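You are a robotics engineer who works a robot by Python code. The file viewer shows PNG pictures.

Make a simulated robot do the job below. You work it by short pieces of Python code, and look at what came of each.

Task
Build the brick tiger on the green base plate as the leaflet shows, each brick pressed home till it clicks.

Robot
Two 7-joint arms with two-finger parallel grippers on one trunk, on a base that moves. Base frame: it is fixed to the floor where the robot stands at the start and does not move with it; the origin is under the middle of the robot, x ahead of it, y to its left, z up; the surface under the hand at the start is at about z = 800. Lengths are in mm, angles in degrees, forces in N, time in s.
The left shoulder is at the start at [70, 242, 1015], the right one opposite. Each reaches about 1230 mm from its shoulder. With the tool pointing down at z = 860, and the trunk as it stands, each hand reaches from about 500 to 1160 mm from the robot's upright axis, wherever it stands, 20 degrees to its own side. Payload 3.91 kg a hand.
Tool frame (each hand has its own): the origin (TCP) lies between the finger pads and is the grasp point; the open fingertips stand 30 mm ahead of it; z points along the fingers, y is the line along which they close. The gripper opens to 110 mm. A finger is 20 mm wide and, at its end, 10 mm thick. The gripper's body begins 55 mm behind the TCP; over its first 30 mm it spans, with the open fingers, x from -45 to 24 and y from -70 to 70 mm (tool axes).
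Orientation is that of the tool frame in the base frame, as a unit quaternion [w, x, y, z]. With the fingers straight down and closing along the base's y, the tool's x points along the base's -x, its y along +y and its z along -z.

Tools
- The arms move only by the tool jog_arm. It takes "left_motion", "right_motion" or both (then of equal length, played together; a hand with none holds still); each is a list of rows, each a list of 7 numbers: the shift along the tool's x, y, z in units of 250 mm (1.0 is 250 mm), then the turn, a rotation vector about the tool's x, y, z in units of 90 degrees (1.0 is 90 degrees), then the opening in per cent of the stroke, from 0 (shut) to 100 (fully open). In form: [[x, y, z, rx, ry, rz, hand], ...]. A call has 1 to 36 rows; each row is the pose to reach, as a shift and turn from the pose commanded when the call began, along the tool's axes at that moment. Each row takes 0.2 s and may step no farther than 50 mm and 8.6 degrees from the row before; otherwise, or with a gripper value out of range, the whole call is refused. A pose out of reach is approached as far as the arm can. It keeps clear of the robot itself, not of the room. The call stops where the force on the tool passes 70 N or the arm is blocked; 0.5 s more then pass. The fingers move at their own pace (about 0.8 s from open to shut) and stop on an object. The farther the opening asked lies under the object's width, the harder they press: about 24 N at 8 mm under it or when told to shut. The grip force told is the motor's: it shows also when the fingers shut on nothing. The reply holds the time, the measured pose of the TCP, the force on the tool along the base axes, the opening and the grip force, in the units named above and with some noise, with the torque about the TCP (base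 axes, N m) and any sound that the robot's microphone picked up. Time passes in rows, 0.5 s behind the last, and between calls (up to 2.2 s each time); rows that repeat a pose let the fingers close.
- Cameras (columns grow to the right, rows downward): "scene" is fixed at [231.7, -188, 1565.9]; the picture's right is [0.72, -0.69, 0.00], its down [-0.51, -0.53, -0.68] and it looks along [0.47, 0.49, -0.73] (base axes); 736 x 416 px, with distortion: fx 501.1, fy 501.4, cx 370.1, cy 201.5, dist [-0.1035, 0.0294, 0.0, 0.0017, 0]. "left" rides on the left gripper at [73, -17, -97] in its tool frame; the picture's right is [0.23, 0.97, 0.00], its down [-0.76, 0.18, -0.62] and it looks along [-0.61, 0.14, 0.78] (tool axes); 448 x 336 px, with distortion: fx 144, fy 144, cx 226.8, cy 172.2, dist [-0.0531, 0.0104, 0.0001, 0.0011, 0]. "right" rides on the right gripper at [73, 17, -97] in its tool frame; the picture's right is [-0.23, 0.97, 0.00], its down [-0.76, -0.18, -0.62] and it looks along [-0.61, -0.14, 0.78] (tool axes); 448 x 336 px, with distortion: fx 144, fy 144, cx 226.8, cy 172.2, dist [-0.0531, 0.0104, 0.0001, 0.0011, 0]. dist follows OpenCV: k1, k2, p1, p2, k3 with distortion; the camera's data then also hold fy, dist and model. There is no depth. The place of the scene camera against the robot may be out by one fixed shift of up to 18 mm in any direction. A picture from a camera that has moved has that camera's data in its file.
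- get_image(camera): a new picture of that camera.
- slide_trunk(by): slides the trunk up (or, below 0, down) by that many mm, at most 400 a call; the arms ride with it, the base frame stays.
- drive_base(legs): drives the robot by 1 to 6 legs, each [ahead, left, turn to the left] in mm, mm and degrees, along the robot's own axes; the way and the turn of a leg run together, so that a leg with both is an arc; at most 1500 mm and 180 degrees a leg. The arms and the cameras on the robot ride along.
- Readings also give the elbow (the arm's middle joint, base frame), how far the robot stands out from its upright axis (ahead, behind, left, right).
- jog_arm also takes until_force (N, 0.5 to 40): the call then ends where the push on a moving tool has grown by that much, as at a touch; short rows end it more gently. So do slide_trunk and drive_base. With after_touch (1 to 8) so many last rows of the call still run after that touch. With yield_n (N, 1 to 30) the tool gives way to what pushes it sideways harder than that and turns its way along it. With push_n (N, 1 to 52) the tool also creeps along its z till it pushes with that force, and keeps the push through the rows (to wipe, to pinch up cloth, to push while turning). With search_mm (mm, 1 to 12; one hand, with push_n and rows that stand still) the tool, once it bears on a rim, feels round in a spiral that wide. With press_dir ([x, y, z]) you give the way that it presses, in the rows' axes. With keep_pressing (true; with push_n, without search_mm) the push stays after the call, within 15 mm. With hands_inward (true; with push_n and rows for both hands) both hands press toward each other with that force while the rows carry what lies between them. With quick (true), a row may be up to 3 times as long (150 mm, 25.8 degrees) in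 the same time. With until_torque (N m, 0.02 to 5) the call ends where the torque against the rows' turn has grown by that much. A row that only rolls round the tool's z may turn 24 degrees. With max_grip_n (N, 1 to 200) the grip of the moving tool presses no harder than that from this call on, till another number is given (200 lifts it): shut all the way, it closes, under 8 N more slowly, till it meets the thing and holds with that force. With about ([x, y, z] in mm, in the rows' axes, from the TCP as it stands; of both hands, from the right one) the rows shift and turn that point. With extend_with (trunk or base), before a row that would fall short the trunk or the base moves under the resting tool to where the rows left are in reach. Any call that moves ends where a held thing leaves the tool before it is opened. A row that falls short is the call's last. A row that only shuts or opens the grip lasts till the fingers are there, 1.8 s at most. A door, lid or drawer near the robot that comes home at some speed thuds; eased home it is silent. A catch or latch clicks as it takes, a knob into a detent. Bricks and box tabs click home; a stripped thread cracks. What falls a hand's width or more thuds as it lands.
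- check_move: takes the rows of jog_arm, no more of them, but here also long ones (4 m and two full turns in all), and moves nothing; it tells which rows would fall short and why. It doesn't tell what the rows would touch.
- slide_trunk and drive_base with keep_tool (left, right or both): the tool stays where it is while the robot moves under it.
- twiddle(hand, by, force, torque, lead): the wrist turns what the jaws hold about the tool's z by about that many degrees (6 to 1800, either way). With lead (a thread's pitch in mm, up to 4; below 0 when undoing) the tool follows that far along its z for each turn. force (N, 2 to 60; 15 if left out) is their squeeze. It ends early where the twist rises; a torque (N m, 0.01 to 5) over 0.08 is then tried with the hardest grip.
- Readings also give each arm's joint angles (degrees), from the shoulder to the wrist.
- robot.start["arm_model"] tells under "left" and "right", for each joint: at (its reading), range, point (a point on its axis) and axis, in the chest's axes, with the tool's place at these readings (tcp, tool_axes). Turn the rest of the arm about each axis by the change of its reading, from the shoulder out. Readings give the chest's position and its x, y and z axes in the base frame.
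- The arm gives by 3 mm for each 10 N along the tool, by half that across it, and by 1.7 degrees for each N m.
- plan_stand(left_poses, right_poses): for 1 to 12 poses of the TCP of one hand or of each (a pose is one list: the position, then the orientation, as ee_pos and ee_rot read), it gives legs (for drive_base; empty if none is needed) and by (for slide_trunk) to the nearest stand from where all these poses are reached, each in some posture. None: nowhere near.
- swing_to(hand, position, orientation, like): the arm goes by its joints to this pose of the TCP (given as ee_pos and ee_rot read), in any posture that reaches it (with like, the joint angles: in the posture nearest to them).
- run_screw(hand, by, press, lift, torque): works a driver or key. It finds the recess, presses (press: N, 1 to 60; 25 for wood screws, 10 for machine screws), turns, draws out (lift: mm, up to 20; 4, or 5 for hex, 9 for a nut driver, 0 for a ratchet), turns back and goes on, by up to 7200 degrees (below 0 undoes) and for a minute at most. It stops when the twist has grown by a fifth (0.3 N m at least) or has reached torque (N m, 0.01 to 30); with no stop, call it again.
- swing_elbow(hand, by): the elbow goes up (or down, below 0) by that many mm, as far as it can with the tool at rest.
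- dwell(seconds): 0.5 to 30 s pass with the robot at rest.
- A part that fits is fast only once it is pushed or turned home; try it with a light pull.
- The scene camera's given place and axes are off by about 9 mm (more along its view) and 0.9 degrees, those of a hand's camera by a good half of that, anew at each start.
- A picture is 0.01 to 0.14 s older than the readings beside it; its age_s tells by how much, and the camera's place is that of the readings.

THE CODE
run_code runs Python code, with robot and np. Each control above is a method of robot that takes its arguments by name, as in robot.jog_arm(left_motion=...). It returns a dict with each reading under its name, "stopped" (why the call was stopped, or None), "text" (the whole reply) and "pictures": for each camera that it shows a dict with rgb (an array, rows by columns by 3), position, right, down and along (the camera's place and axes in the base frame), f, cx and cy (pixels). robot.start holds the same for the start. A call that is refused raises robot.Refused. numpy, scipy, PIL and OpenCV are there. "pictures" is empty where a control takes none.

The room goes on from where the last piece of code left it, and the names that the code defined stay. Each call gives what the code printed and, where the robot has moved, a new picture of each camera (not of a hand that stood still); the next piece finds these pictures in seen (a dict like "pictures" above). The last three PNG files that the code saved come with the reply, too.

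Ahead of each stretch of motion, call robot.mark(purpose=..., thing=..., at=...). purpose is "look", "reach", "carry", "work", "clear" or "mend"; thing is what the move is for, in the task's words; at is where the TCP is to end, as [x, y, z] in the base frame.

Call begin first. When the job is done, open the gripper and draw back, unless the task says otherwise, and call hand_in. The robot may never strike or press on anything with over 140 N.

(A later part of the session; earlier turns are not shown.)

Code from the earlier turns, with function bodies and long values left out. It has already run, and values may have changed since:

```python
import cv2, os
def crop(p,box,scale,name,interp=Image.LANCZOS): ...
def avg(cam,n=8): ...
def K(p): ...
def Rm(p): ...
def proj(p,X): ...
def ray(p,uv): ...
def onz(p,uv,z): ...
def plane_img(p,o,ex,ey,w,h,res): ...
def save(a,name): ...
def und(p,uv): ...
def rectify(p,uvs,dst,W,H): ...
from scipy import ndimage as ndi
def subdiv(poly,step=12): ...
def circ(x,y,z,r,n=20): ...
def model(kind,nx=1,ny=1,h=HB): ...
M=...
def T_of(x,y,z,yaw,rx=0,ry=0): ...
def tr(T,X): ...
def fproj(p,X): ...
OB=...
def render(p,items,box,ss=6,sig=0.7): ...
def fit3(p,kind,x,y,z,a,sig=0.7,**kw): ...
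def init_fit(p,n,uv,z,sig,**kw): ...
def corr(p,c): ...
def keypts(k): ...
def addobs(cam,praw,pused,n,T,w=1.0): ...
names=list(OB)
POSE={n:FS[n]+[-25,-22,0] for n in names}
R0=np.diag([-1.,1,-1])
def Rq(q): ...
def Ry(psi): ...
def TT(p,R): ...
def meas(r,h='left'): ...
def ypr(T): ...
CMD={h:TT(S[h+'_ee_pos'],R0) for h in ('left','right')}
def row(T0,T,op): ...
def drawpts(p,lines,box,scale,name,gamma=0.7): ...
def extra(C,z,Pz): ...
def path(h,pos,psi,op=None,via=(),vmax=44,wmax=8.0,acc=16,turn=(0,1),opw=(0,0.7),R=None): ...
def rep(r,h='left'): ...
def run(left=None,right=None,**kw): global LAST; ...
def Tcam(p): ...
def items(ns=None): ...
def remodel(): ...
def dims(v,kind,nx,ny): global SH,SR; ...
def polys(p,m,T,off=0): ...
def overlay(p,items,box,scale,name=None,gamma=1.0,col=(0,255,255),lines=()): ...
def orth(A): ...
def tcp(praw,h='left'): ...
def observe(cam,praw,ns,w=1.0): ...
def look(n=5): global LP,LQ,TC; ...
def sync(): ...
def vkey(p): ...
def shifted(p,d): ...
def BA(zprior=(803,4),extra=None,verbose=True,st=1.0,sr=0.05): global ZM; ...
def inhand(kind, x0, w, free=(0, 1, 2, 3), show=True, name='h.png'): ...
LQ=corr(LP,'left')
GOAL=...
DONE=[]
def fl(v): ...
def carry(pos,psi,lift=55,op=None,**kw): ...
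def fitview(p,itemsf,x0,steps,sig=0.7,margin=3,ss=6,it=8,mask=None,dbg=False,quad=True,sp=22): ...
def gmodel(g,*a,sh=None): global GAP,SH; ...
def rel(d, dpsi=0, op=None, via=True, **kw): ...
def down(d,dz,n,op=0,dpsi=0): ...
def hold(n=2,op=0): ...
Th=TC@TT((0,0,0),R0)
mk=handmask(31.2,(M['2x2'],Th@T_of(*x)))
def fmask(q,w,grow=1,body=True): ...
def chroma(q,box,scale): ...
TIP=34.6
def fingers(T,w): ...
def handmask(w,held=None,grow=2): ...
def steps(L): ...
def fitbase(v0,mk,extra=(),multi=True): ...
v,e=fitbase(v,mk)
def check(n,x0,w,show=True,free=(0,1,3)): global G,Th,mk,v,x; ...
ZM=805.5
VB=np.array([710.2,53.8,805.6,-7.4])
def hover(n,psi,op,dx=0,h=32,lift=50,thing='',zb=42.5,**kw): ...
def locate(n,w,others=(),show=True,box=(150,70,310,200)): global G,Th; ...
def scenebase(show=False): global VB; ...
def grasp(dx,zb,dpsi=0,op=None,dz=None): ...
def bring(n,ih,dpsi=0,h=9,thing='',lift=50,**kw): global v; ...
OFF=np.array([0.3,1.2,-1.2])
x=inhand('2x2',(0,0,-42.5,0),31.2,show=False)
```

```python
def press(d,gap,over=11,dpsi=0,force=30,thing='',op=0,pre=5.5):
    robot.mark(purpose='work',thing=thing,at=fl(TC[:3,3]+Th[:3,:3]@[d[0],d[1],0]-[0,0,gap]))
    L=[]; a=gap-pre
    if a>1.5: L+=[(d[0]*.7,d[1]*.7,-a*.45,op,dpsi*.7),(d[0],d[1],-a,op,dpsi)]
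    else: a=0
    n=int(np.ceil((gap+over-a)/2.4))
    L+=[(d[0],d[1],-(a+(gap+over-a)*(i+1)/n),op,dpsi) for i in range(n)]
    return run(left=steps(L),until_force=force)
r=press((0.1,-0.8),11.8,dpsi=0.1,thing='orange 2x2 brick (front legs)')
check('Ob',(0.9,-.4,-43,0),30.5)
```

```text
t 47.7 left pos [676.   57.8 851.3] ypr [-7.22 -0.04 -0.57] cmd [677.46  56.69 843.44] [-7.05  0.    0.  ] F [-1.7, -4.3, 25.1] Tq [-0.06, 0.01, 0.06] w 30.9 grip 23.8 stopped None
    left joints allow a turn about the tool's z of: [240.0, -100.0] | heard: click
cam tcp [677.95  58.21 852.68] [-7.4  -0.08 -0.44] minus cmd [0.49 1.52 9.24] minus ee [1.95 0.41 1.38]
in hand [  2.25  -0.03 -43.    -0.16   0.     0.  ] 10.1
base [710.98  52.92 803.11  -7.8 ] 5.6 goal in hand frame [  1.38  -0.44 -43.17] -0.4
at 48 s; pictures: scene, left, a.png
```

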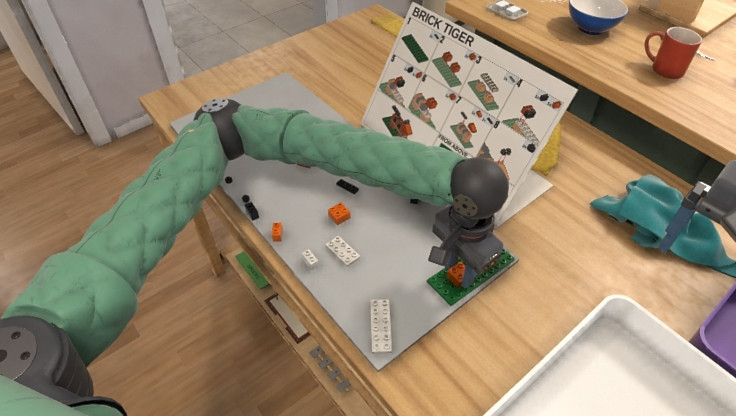

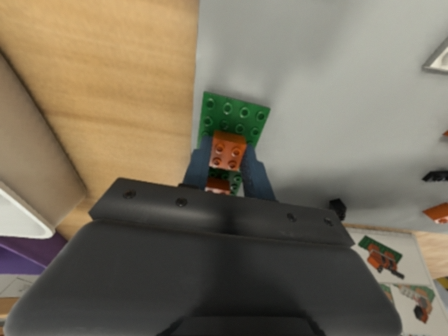

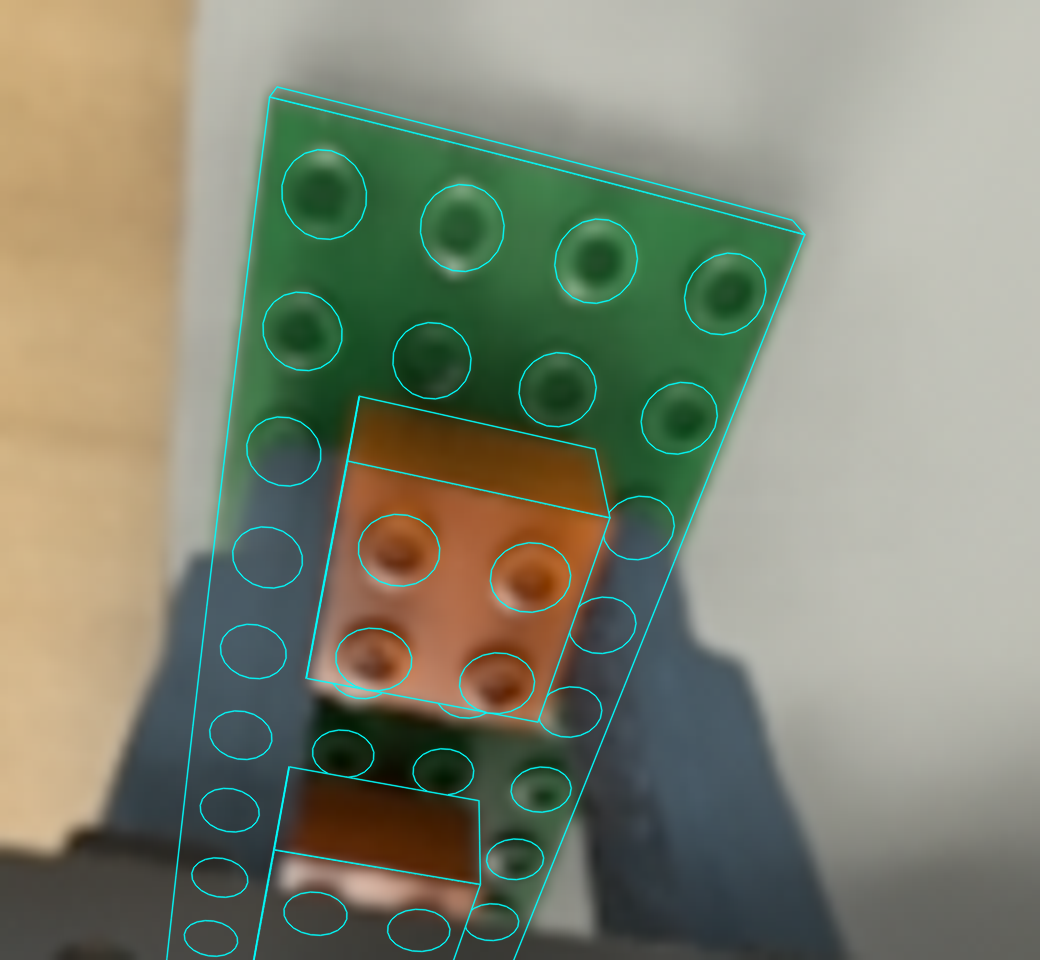

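```python
def tug(n,x0,w,up=1.8):
    global UP
    g0=G[:3,3].copy(); F=LAST['left_force']; dz=F[2]/2.62+1.0; UP=up
    A=(CMD['left'][:3,:3]@R0).T@np.array([F[0],F[1],0])*0.15
    r=run(left=steps([(A[0]*.6,A[1]*.6,dz*.55,0),(A[0],A[1],dz,0),(A[0],A[1],dz+up,0)]))
    check(n,x0,w,show=False); print('build moved against the hand by',G[:3,3]-g0)
    return abs(G[2,3]-g0[2])<0.9
def letgo(n,op,thing='',dz=None):
    if n not in DONE: DONE.append(n)
    dz=-UP if dz is None else dz
    robot.mark(purpose='clear',thing=thing,at=fl(TC[:3,3]+[0,0,dz]))
    return run(left=steps([(0,0,dz,0),(0,0,dz,op)]))
ok=tug('Ob',(2.2,0,-43,0),30.9)
if ok:
    r=letgo('Ob',42,'orange 2x2 brick (front legs)')
    r=hover('w6',POSE['w6'][2],44,h=18,thing='white 2x6 plate',zb=35,lift=45)
    u=locate('w6',44,box=(150,40,310,200))
```

```text
t 48.6 left pos [677.9  59.2 853.5] ypr [-7.22  0.22 -0.13] cmd [677.2   56.05 855.82] [-7.05  0.    0.  ] F [-0.7, 0.7, -0.8] Tq [-0.01, 0.06, 0.01] w 30.7 grip 23.8 stopped None
    left joints allow a turn about the tool's z of: [240.0, -100.0]
cam tcp [677.21  57.74 855.42] [-7.27  0.27 -0.14] minus cmd [ 0.01  1.69 -0.4 ] minus ee [-0.69 -1.46  1.92]
in hand [  2.35   0.08 -43.    -0.5    0.     0.  ] 9.9
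base [710.03  52.86 806.18  -7.61] 5.6 goal in hand frame [  1.37  -0.39 -42.83] -0.34
build moved against the hand by [-0.    0.05  0.34]
t 49.3 left pos [676.9  58.9 853. ] ypr [-6.77  0.22 -0.13] cmd [677.2   56.05 854.02] [-7.05  0.    0.  ] F [-0.3, 0.1, -0.3] Tq [0.0, -0.02, 0.01] w 41.7 grip 0.1 stopped None
    left joints allow a turn about the tool's z of: [240.0, -100.0]
t 52.1 left pos [512.7  90.8 857.8] ypr [47.03 -0.09  0.21] cmd [513.38  87.94 859.3 ] [47.08  0.    0.  ] F [-0.3, -0.4, 0.3] Tq [0.03, 0.02, 0.0] w 44.5 grip 0.1 stopped None
    left joints allow a turn about the tool's z of: [310.0, -30.0]
cam tcp [512.85  88.34 859.31] [47.04 -0.01  0.33] minus cmd [-0.53  0.4   0.01] minus ee [ 0.15 -2.46  1.51]
w6 [514.51  86.51  46.7 ] 9.0 zm 806.41 in hand frame [ -0.21  -2.76 -52.89] -0.34
free z (array([514.55,  86.58, 806.2 ,  46.72]), np.float64(9.015604263340524))
at 52 s; pictures: scene, left, a.png
```

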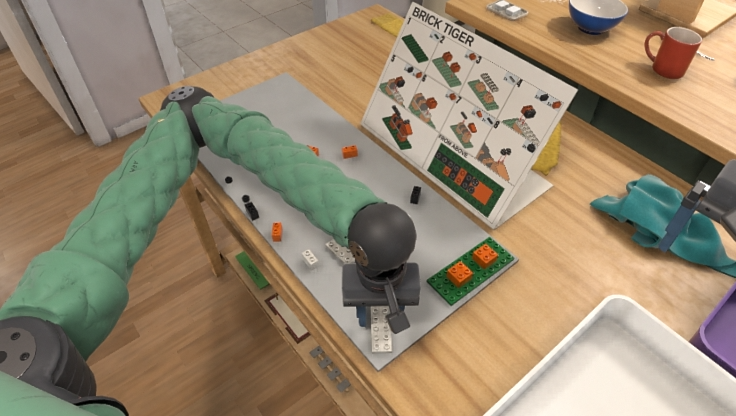

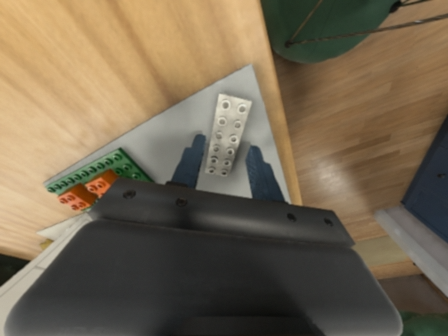

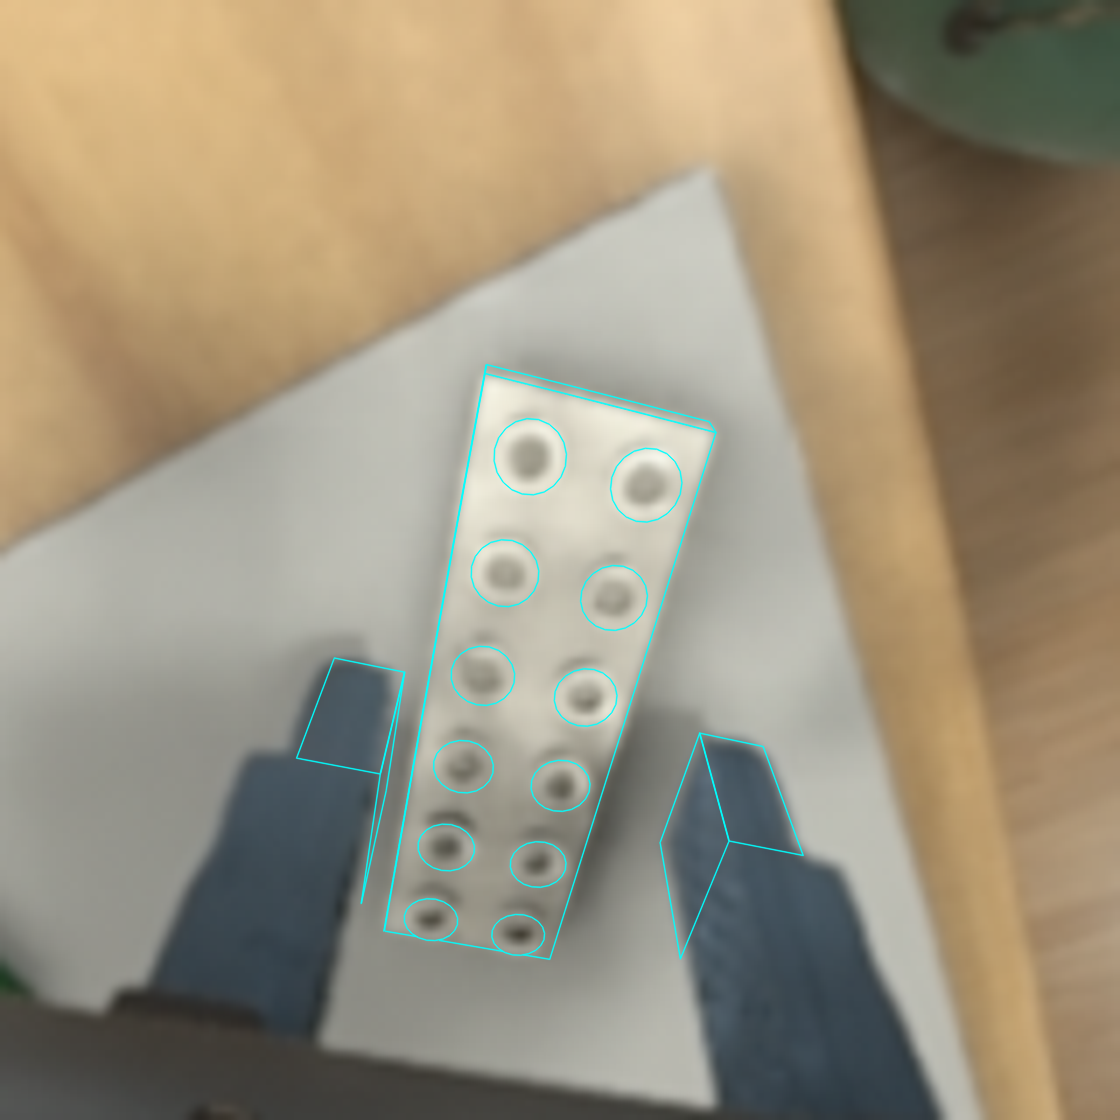

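```python
scenebase()
r=grasp(0,35.3,dpsi=-0.1)
look(); 
def inhand(kind,x0,w,free=(0,1,2,3),show=True,name='h.png',box=(170,70,300,200)):
    Th=TC@TT((0,0,0),R0); x0=np.array(list(x0)+[0]*(6-len(x0)),float); free=list(free)
    def full(v): x=x0.copy(); x[free]=v; return x
    mk=handmask(w,None,1)
    v,e=fitview(LQ,lambda v:[(M[kind],Th@T_of(*full(v)))],x0[free],np.array([.25,.25,.4,.6,1,1])[free],0.8,mask=mk,it=15,margin=2)
    x=full(v); print('in hand',x,round(e,1))
    if show: overlay(LQ,[(M[kind],Th@T_of(*x))],box,8,name,0.7,lines=fingers(TC,w))
    return x
x=inhand('2x6',(0,0,-35.3,0),31)
```

```text
scene base [710.82  54.35  -6.97] 8.4
t 54.2 left pos [512.9  86.8 841.6] ypr [47.03 -0.06 -0.15] cmd [515.26  85.91 841.71] [46.98  0.    0.  ] F [-0.2, -0.2, 0.1] Tq [0.03, -0.02, -0.03] w 30.9 grip 23.5 stopped None
    left joints allow a turn about the tool's z of: [310.0, -30.0]
cam tcp [513.87  86.55 842.51] [46.95 -0.08  0.06] minus cmd [-1.39  0.64  0.8 ] minus ee [ 0.97 -0.25  0.91]
in hand [  1.23  -0.32 -36.04  -0.25   0.     0.  ] 9.3
at 54 s; pictures: scene, left, h.png
```

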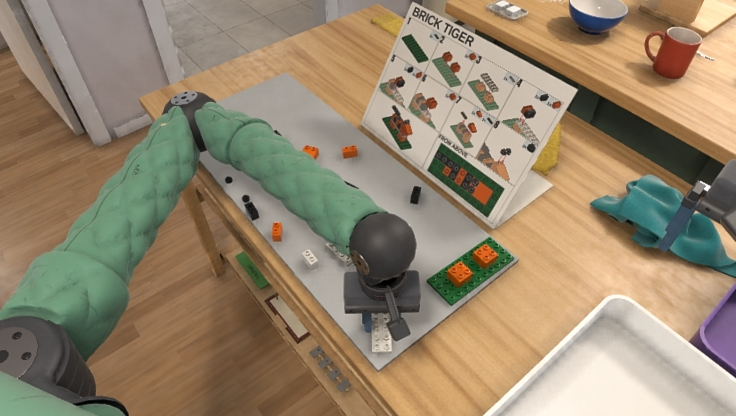

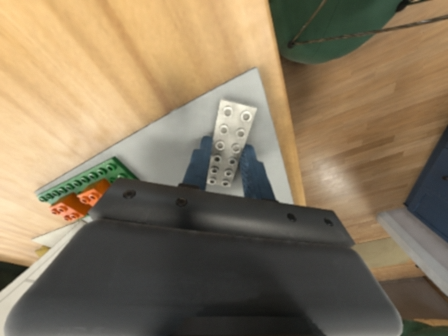

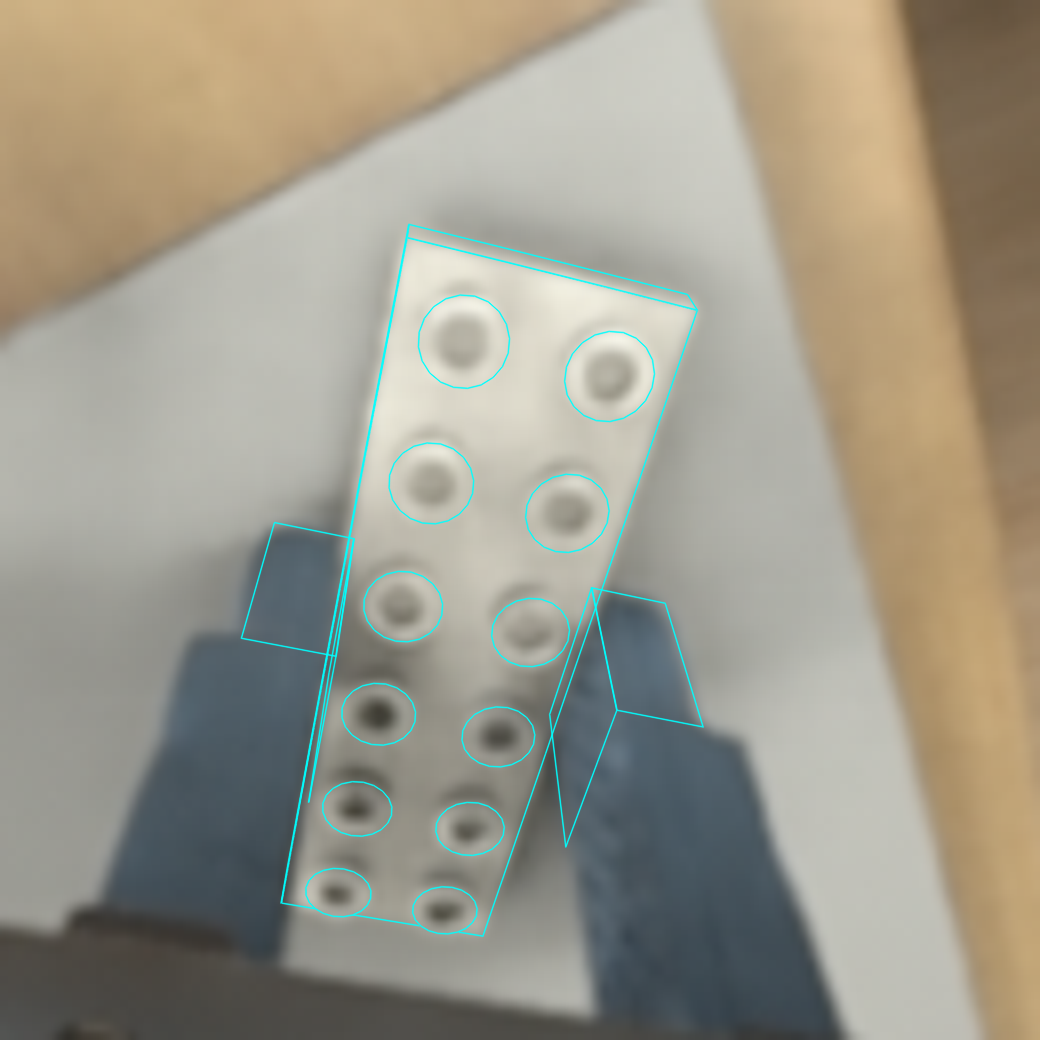

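```python
OFF=np.array([0.3,1.6,-0.5])
r=bring('w6',x,h=10,thing='white 2x6 plate',turn=(0.06,0.92))
check('w6',x,30.9,free=(0,1,2,3),show=False)
x6=inhand('2x6',x,30.9,free=(0,1,2,3,5),show=False)
def showall(n,box=(165,50,305,200),sc=7,g=0.75):
    its=[(M['base'],T_of(*v))]+[(M[OB[k][0]],T_of(*v)@T_of(*GOAL[k])) for k in DONE]+([(M[OB[n][0]],Th@T_of(*x))] if n else [])
    save(np.hstack([overlay(LQ,its,box,sc,None,g),overlay(LQ,[],box,sc,None,g)]),'a.png')
showall('w6')
```

```text
t 57.0 left pos [710.5  55.9 878.6] ypr [-7.11 -0.01 -0.11] cmd [709.8   53.28 877.74] [-6.92  0.    0.  ] F [-0.2, -0.1, -0.7] Tq [0.0, 0.01, 0.0] w 30.9 grip 23.8 stopped None
    left joints allow a turn about the tool's z of: [230.0, -100.0]
cam tcp [711.16  55.06 878.56] [-7.   -0.09 -0.17] minus cmd [1.36 1.79 0.82] minus ee [ 0.66 -0.84 -0.04]
in hand [  0.75  -0.38 -35.24   0.04   0.     0.  ] 10.6
base [710.38  53.69 803.72  -7.01] 5.8 goal in hand frame [ -0.69  -1.31 -49.25] -0.01
in hand [  0.72  -0.41 -35.23   0.02   0.     0.05] 10.6
at 57 s; pictures: scene, left, a.png
```

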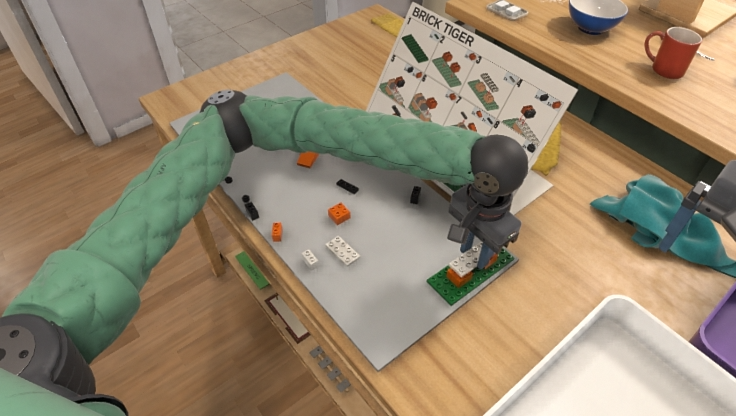

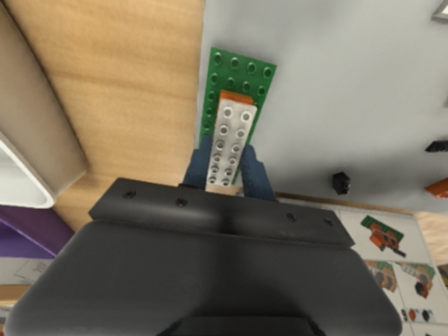

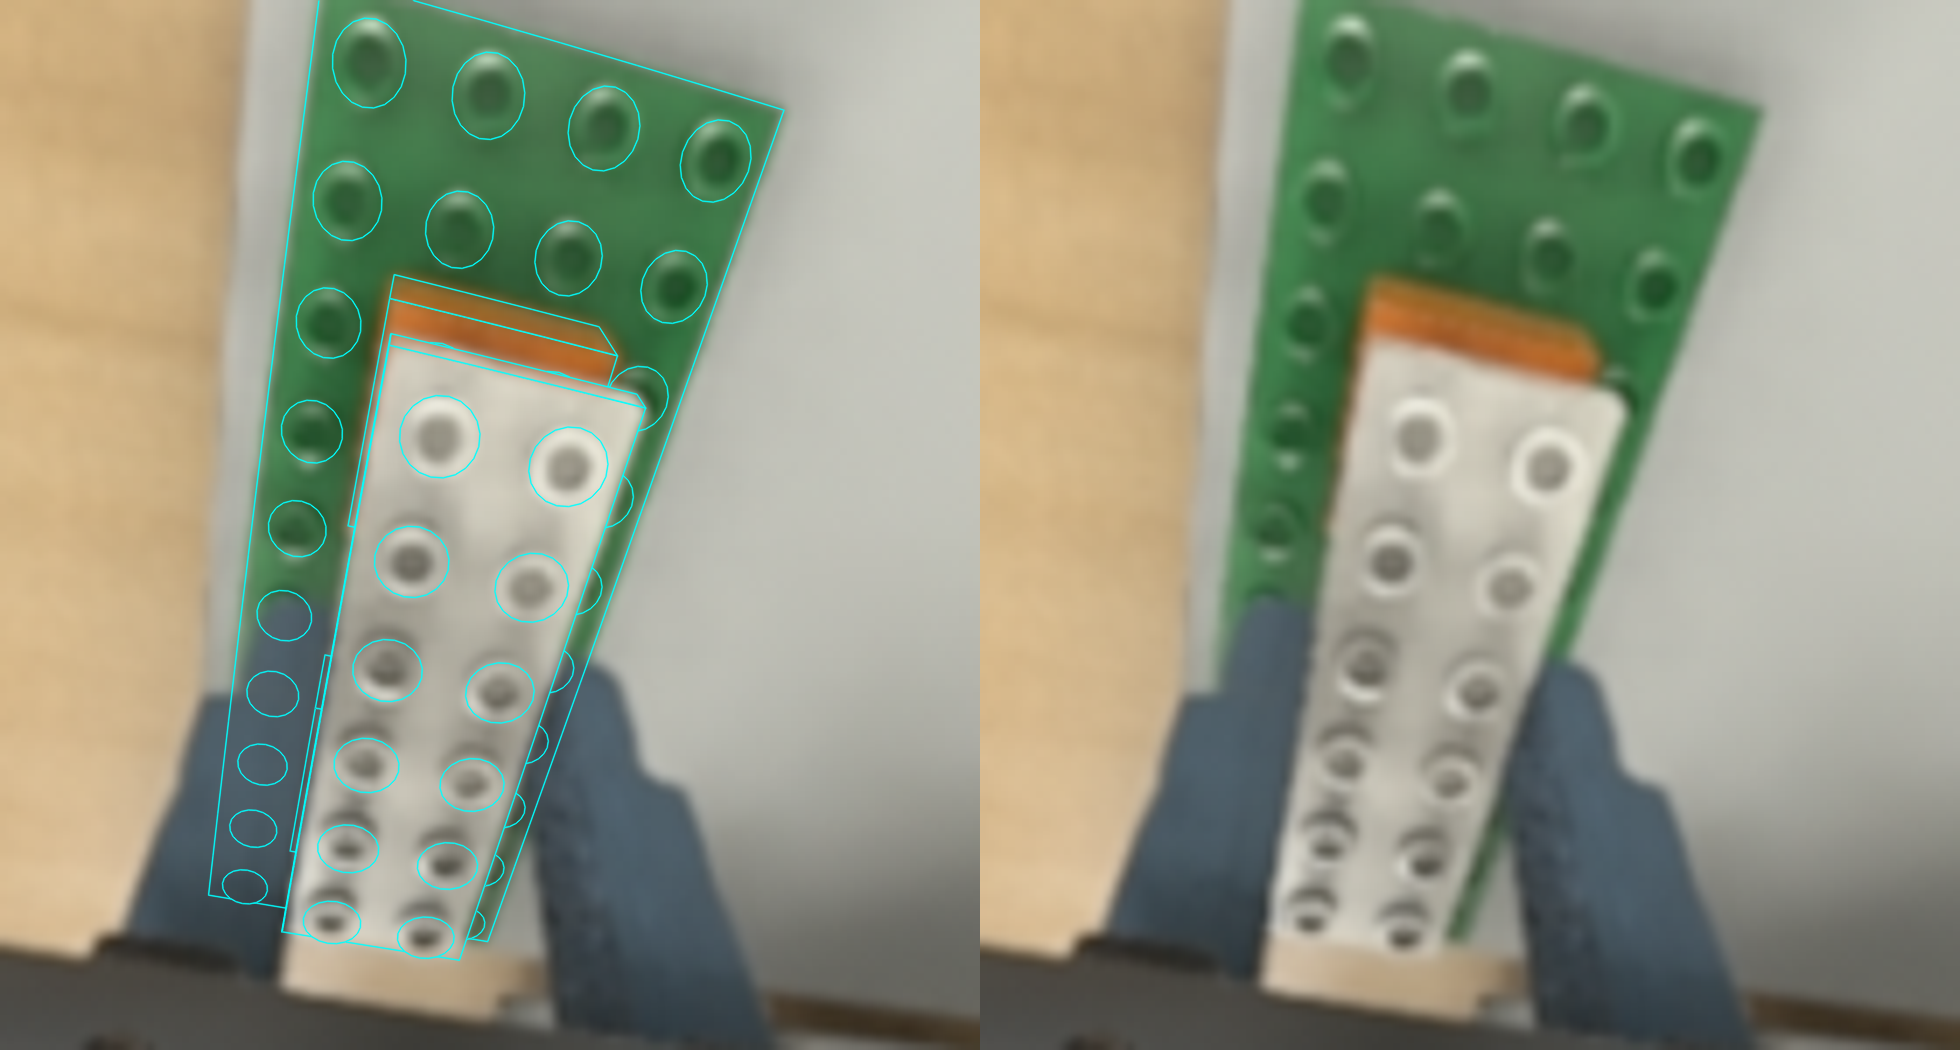

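```python
r=run(left=rel((-0.9,-0.55,-8.3),0.1,acc=3,vmax=6))
check('w6',x,30.9,free=(0,1,2,3),show=False); showall('w6',box=(185,70,285,200))
```

```text
t 58.0 left pos [710.4  55.7 870.2] ypr [-7.   -0.01 -0.11] cmd [708.84  52.84 869.44] [-6.82  0.    0.  ] F [1.0, 1.2, 1.8] Tq [0.01, 0.01, -0.03] w 30.9 grip 23.8 stopped None
    left joints allow a turn about the tool's z of: [230.0, -100.0]
cam tcp [709.46  55.22 870.25] [-6.99 -0.14 -0.08] minus cmd [0.62 2.38 0.81] minus ee [-0.94 -0.48  0.05]
in hand [  0.81  -0.38 -35.32  -0.04   0.     0.  ] 10.9
base [710.57  54.49 803.42  -7.27] 5.6 goal in hand frame [  1.09  -0.52 -41.24] -0.28
at 58 s; pictures: scene, left, a.png
```

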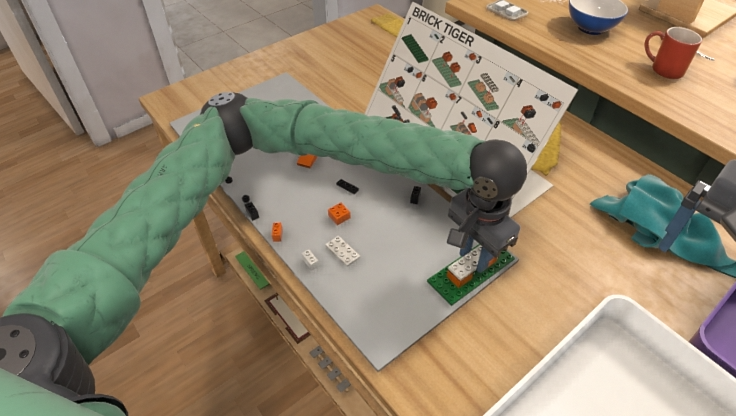

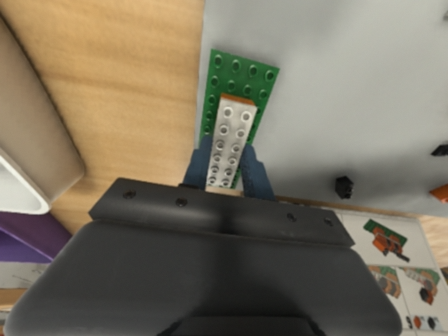

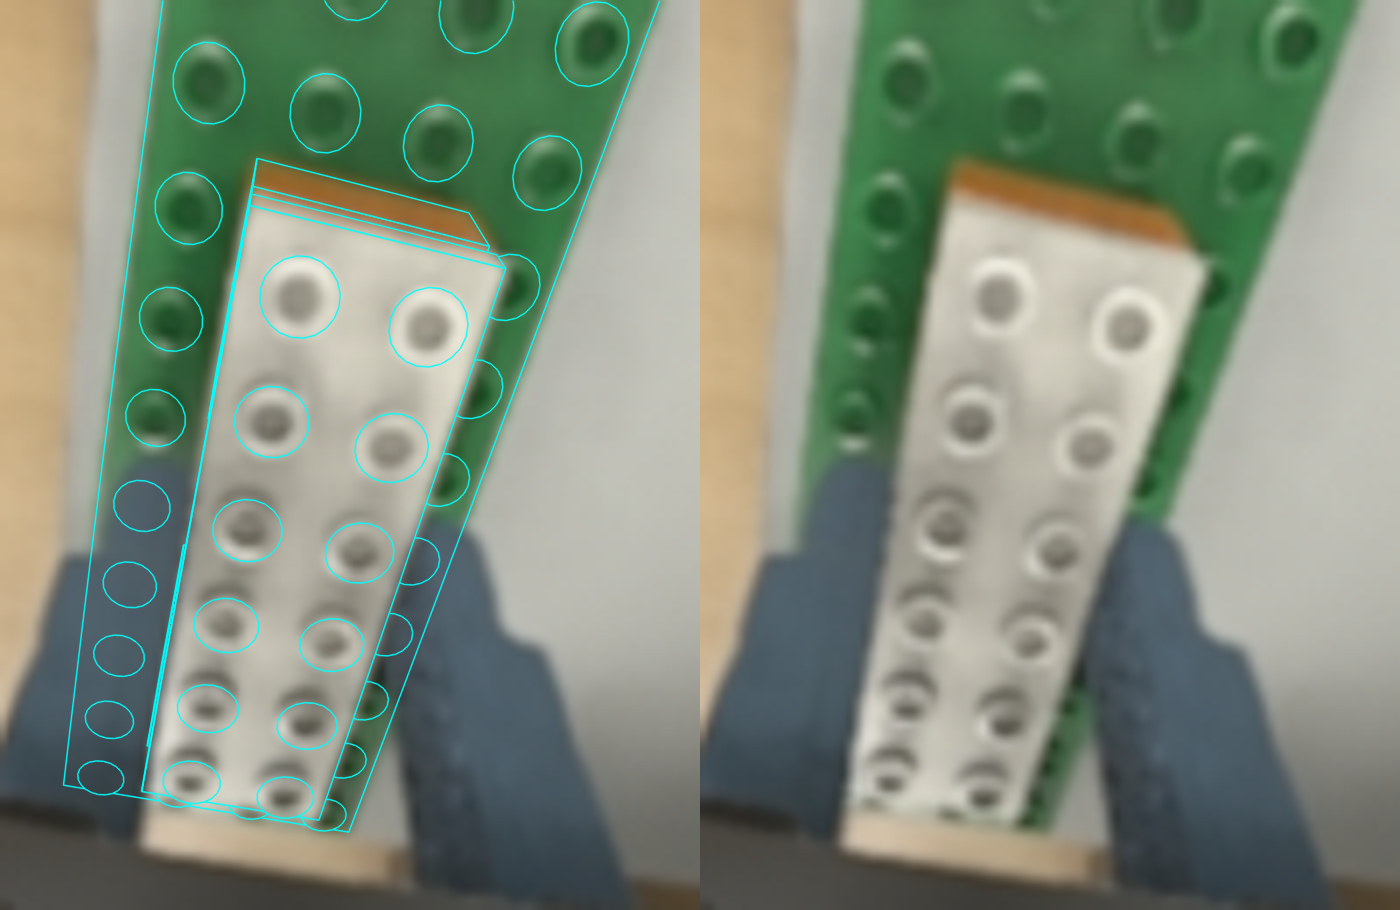

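```python
r=press((0.4,0.1),4.5,over=12,force=36,thing='white 2x6 plate')
check('w6',x,30.9,free=(0,1,2,3,5),show=False); showall('w6',box=(185,70,285,200))
```

```text
t 59.9 left pos [708.7  55.6 862.2] ypr [-6.77 -0.36 -0.21] cmd [709.25  52.89 852.94] [-6.82  0.    0.  ] F [0.8, -1.3, 26.0] Tq [-0.01, -0.02, -0.02] w 31.0 grip 25.0 stopped None
    left joints allow a turn about the tool's z of: [230.0, -100.0] | heard: click
cam tcp [708.81  54.95 863.77] [-6.9  -0.19 -0.25] minus cmd [-0.44  2.06 10.83] minus ee [ 0.11 -0.65  1.57]
in hand [  0.86  -0.43 -31.76  -0.28   0.     0.13] 10.2
base [709.96  54.06 804.39  -7.37] 5.5 goal in hand frame [  1.13  -0.6  -33.79] -0.48
at 60 s; pictures: scene, left, a.png
```

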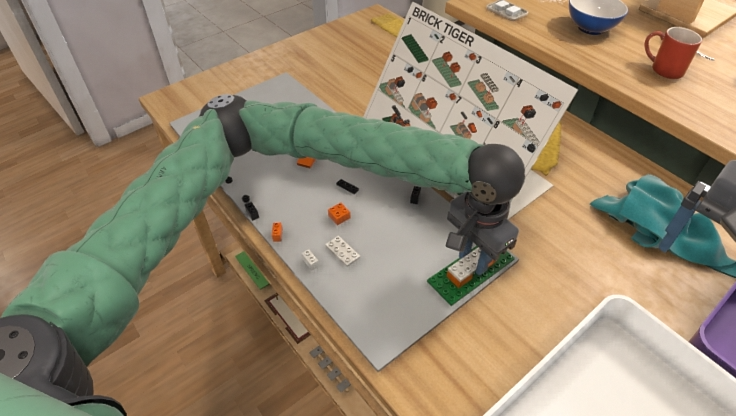

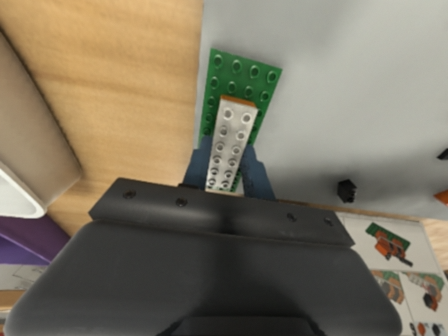

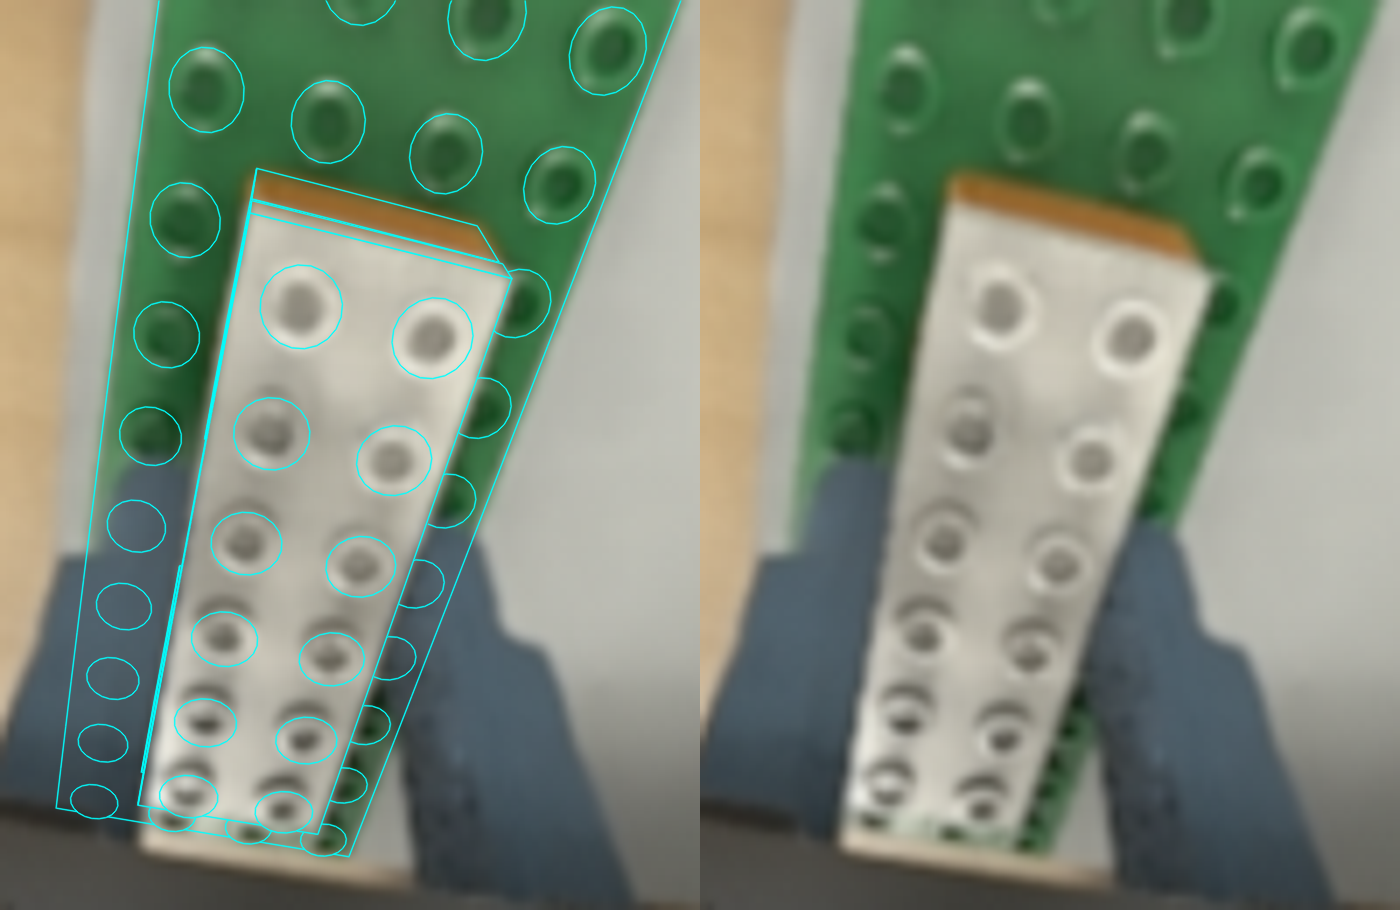

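```python
ok=tug('w6',x[:4],31)
print(ok,POSE['o2'])
if ok:
    r=letgo('w6',42,'white 2x6 plate')
    r=hover('o2',POSE['o2'][2]-90,44,h=32,thing='orange 1x2 brick (first stripe)',lift=40)
    u=locate('o2',44)
    scenebase(True)
```

```text
t 61.0 left pos [708.8  55.7 864.4] ypr [-6.65  0.    0.  ] cmd [709.37  52.7  865.66] [-6.82  0.    0.  ] F [-0.3, 0.2, -0.9] Tq [-0.01, 0.01, 0.0] w 30.8 grip 23.6 stopped None
    left joints allow a turn about the tool's z of: [230.0, -100.0]
cam tcp [708.21  55.67 866.57] [-6.79  0.14  0.17] minus cmd [-1.16  2.97  0.91] minus ee [-0.59 -0.03  2.17]
in hand [  1.    -0.37 -31.76  -0.29   0.     0.  ] 10.5
base [709.13  55.19 807.66  -7.24] 5.5 goal in hand frame [  1.05  -0.46 -33.3 ] -0.45
build moved against the hand by [-0.08  0.14  0.49]
True [509.95 364.63  48.91]
t 61.7 left pos [708.8  53.8 862.8] ypr [-6.65  0.12  0.11] cmd [709.37  52.7  863.86] [-6.82  0.    0.  ] F [0.6, 0.2, 0.6] Tq [0.01, -0.01, 0.02] w 41.8 grip 0.1 stopped None
    left joints allow a turn about the tool's z of: [230.0, -100.0]
t 65.5 left pos [508.7 364.5 872.3] ypr [-40.96  -0.08  -0.21] cmd [509.65 363.03 872.6 ] [-41.09   0.     0.  ] F [0.3, 0.6, -0.3] Tq [0.01, 0.02, 0.02] w 45.1 grip 0.1 stopped None
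    left joints allow a turn about the tool's z of: [190.0, -150.0]
cam tcp [509.89 363.81 872.87] [-41.    -0.02  -0.2 ] minus cmd [0.23 0.78 0.27] minus ee [ 1.19 -0.69  0.57]
o2 [509.76 363.48  47.84] 5.7 zm 805.95 in hand frame [  0.09  -0.1  -66.92] 88.84
free z (array([511.97, 362.36, 801.01,  48.  ]), np.float64(5.0897243211795695))
scene base [710.81  54.19  -7.13] 8.9
at 66 s; pictures: scene, left, a.png, s.png
```

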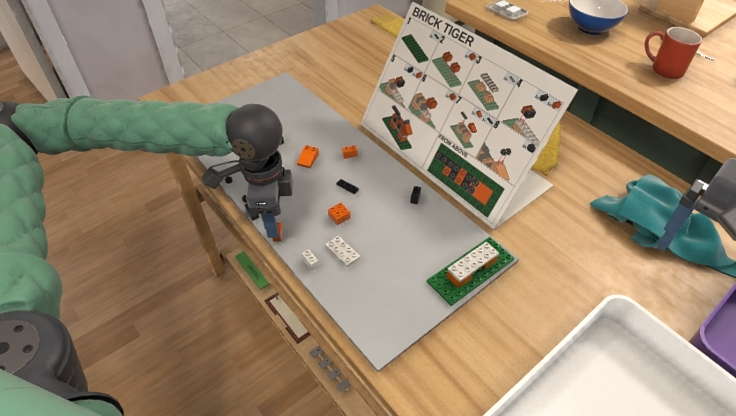

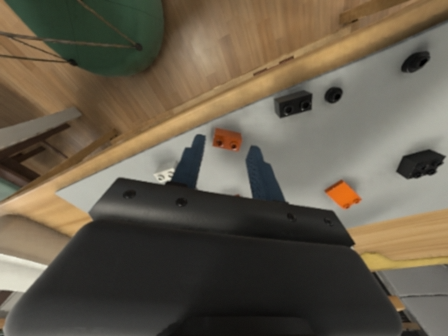

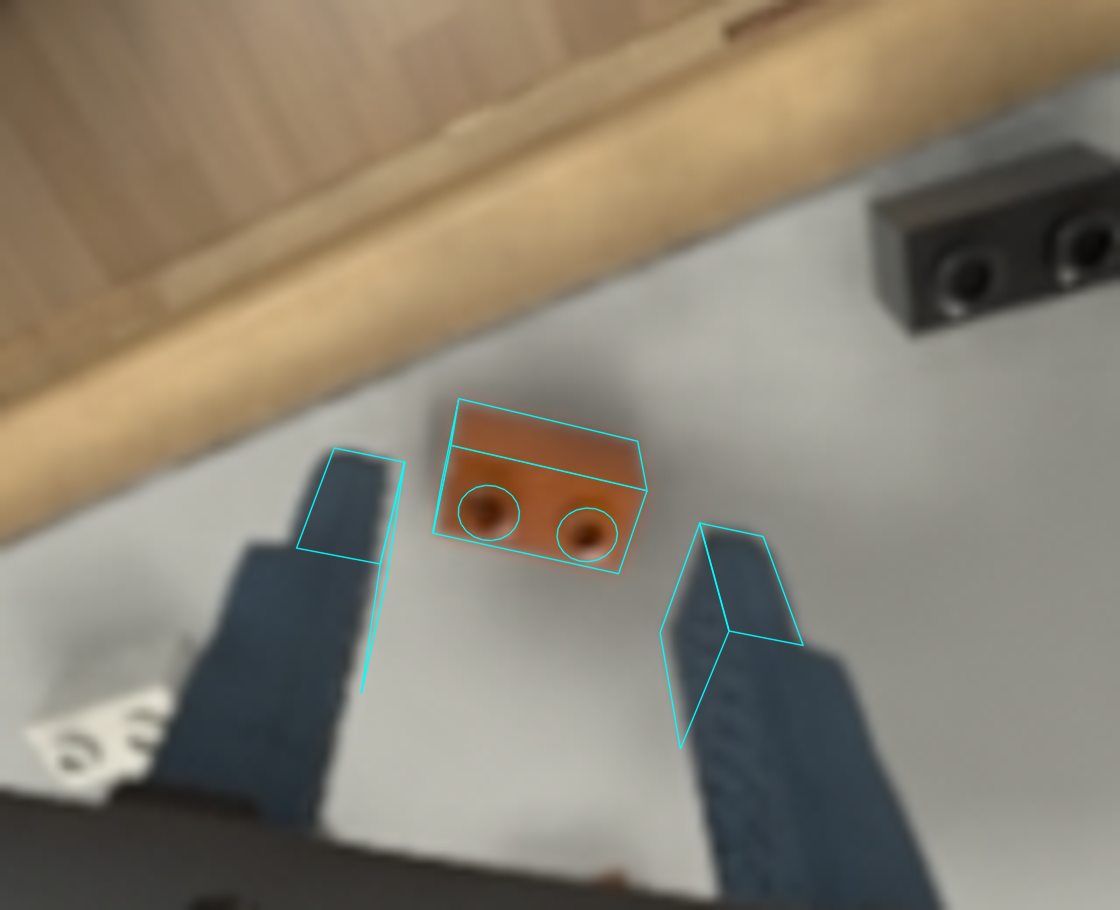

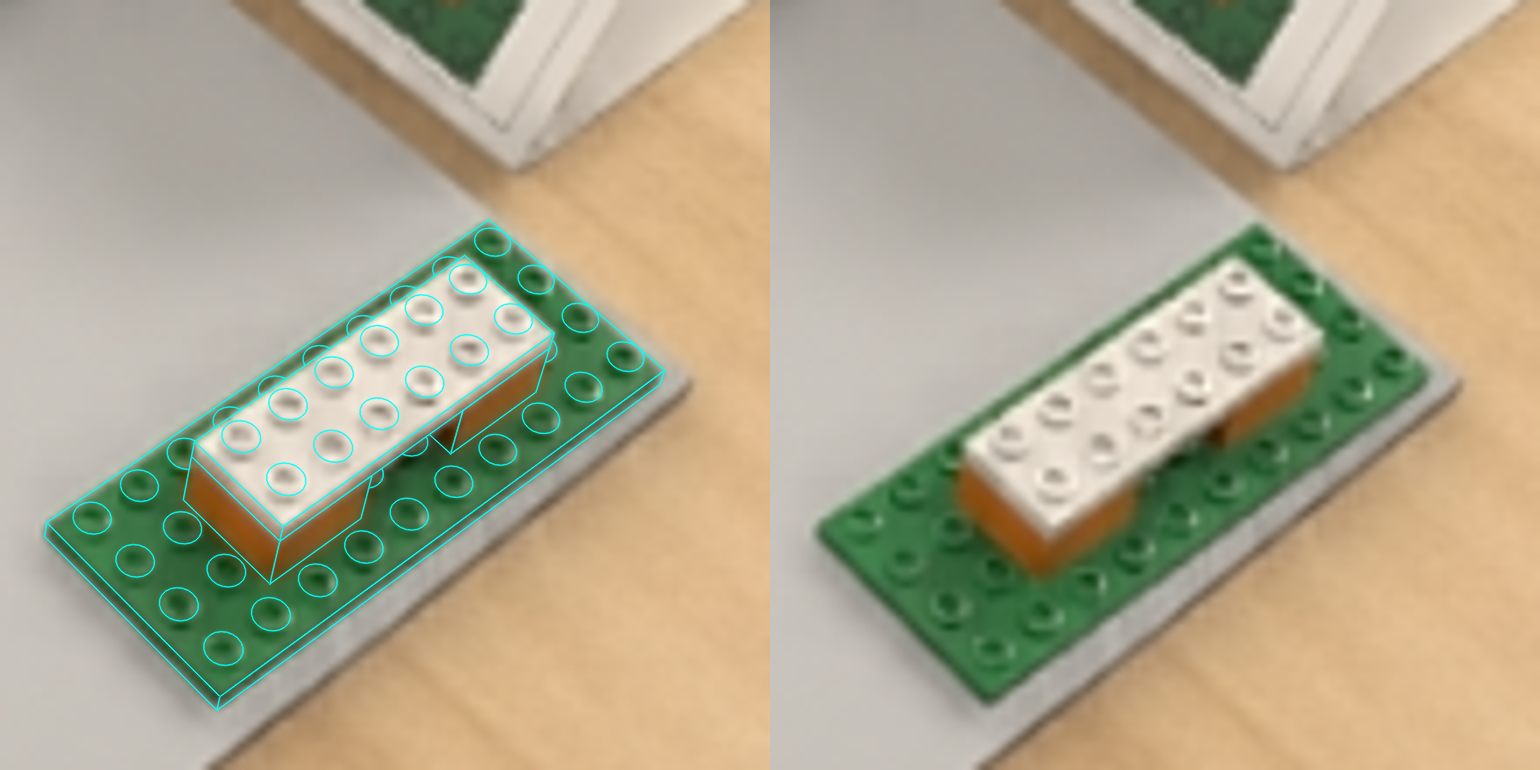

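```python
def sceneheight(n):
    q=corr(avg('scene',8),'scene'); g=np.array(GOAL[n],float)
    f=lambda u:[(M['base'],T_of(u[0],u[1],805.8,u[2]))]+[(M[OB[k][0]],T_of(u[0],u[1],805.8,u[2])@T_of(*(g+[0,0,u[3],0] if k==n else GOAL[k]))) for k in DONE]
    u,e=fitview(q,f,list(VB[[0,1,3]])+[0],[.4,.4,.3,.5],.5,it=12,ss=6,margin=2,sp=14); print('scene height of',n,u,round(e,1))
sceneheight('w6')
r=grasp(0,40.5,dpsi=-0.7)
look(); x=inhand('1x2',(0,0,-41,90),31,free=(0,1,3),show=False)
OFF=np.array([0.3,1.9,0.2])
r=bring('o2',x,h=8,thing='orange 1x2 brick (first stripe)')
def check(n,x0,w,show=True,free=(0,1,3),box=(175,40,300,200),sc=6):
    global Th,x,v,mk,G
    look(); Th=TC@TT((0,0,0),R0)
    x=inhand(OB[n][0],x0,w,free=free,show=False)
    mk=handmask(w,(M[OB[n][0]],Th@T_of(*x)))
    v,e=fitbase(v,mk,DONE)
    G=np.linalg.inv(Th)@T_of(*v)@T_of(*GOAL[n])
    print('base',v,round(e,1),'goal in hand frame',G[:3,3],np.degrees(np.arctan2(G[1,0],G[0,0])).round(2),'goal-held',G[:3,3]-x[:3])
    if show: showall(n,box,sc)
check('o2',x,31)
```

```text
scene height of w6 [710.66  54.14  -7.11   0.26] 8.9
t 67.3 left pos [509.2 365.6 846. ] ypr [-41.33   0.     0.  ] cmd [509.66 362.89 846.18] [-41.79   0.     0.  ] F [-1.0, -0.2, 2.6] Tq [-0.01, 0.01, 0.01] w 30.6 grip 23.7 stopped None
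    left joints allow a turn about the tool's z of: [180.0, -150.0]
cam tcp [509.78 363.37 846.99] [-41.57  -0.01  -0.05] minus cmd [0.12 0.47 0.82] minus ee [ 0.58 -2.23  0.99]
in hand [ -0.62  -0.9  -41.    89.9    0.     0.  ] 5.7
t 71.4 left pos [751.5  49.6 885.2] ypr [-6.77 -0.01 -0.11] cmd [751.34  47.86 886.4 ] [-7.08  0.    0.  ] F [-0.5, -0.8, -0.4] Tq [0.01, -0.01, 0.02] w 30.6 grip 23.8 stopped None
    left joints allow a turn about the tool's z of: [230.0, -110.0]
cam tcp [751.36  50.58 885.29] [-6.93 -0.03 -0.16] minus cmd [ 0.02  2.72 -1.11] minus ee [-0.14  0.98  0.09]
in hand [ -0.48  -0.24 -41.    90.23   0.     0.  ] 6.5
base [710.23  54.93 805.9   -7.26] 9.4 goal in hand frame [ -1.38  -0.74 -47.39] 89.67 goal-held [-0.9  -0.5  -6.39]
at 71 s; pictures: scene, left, a.png
```

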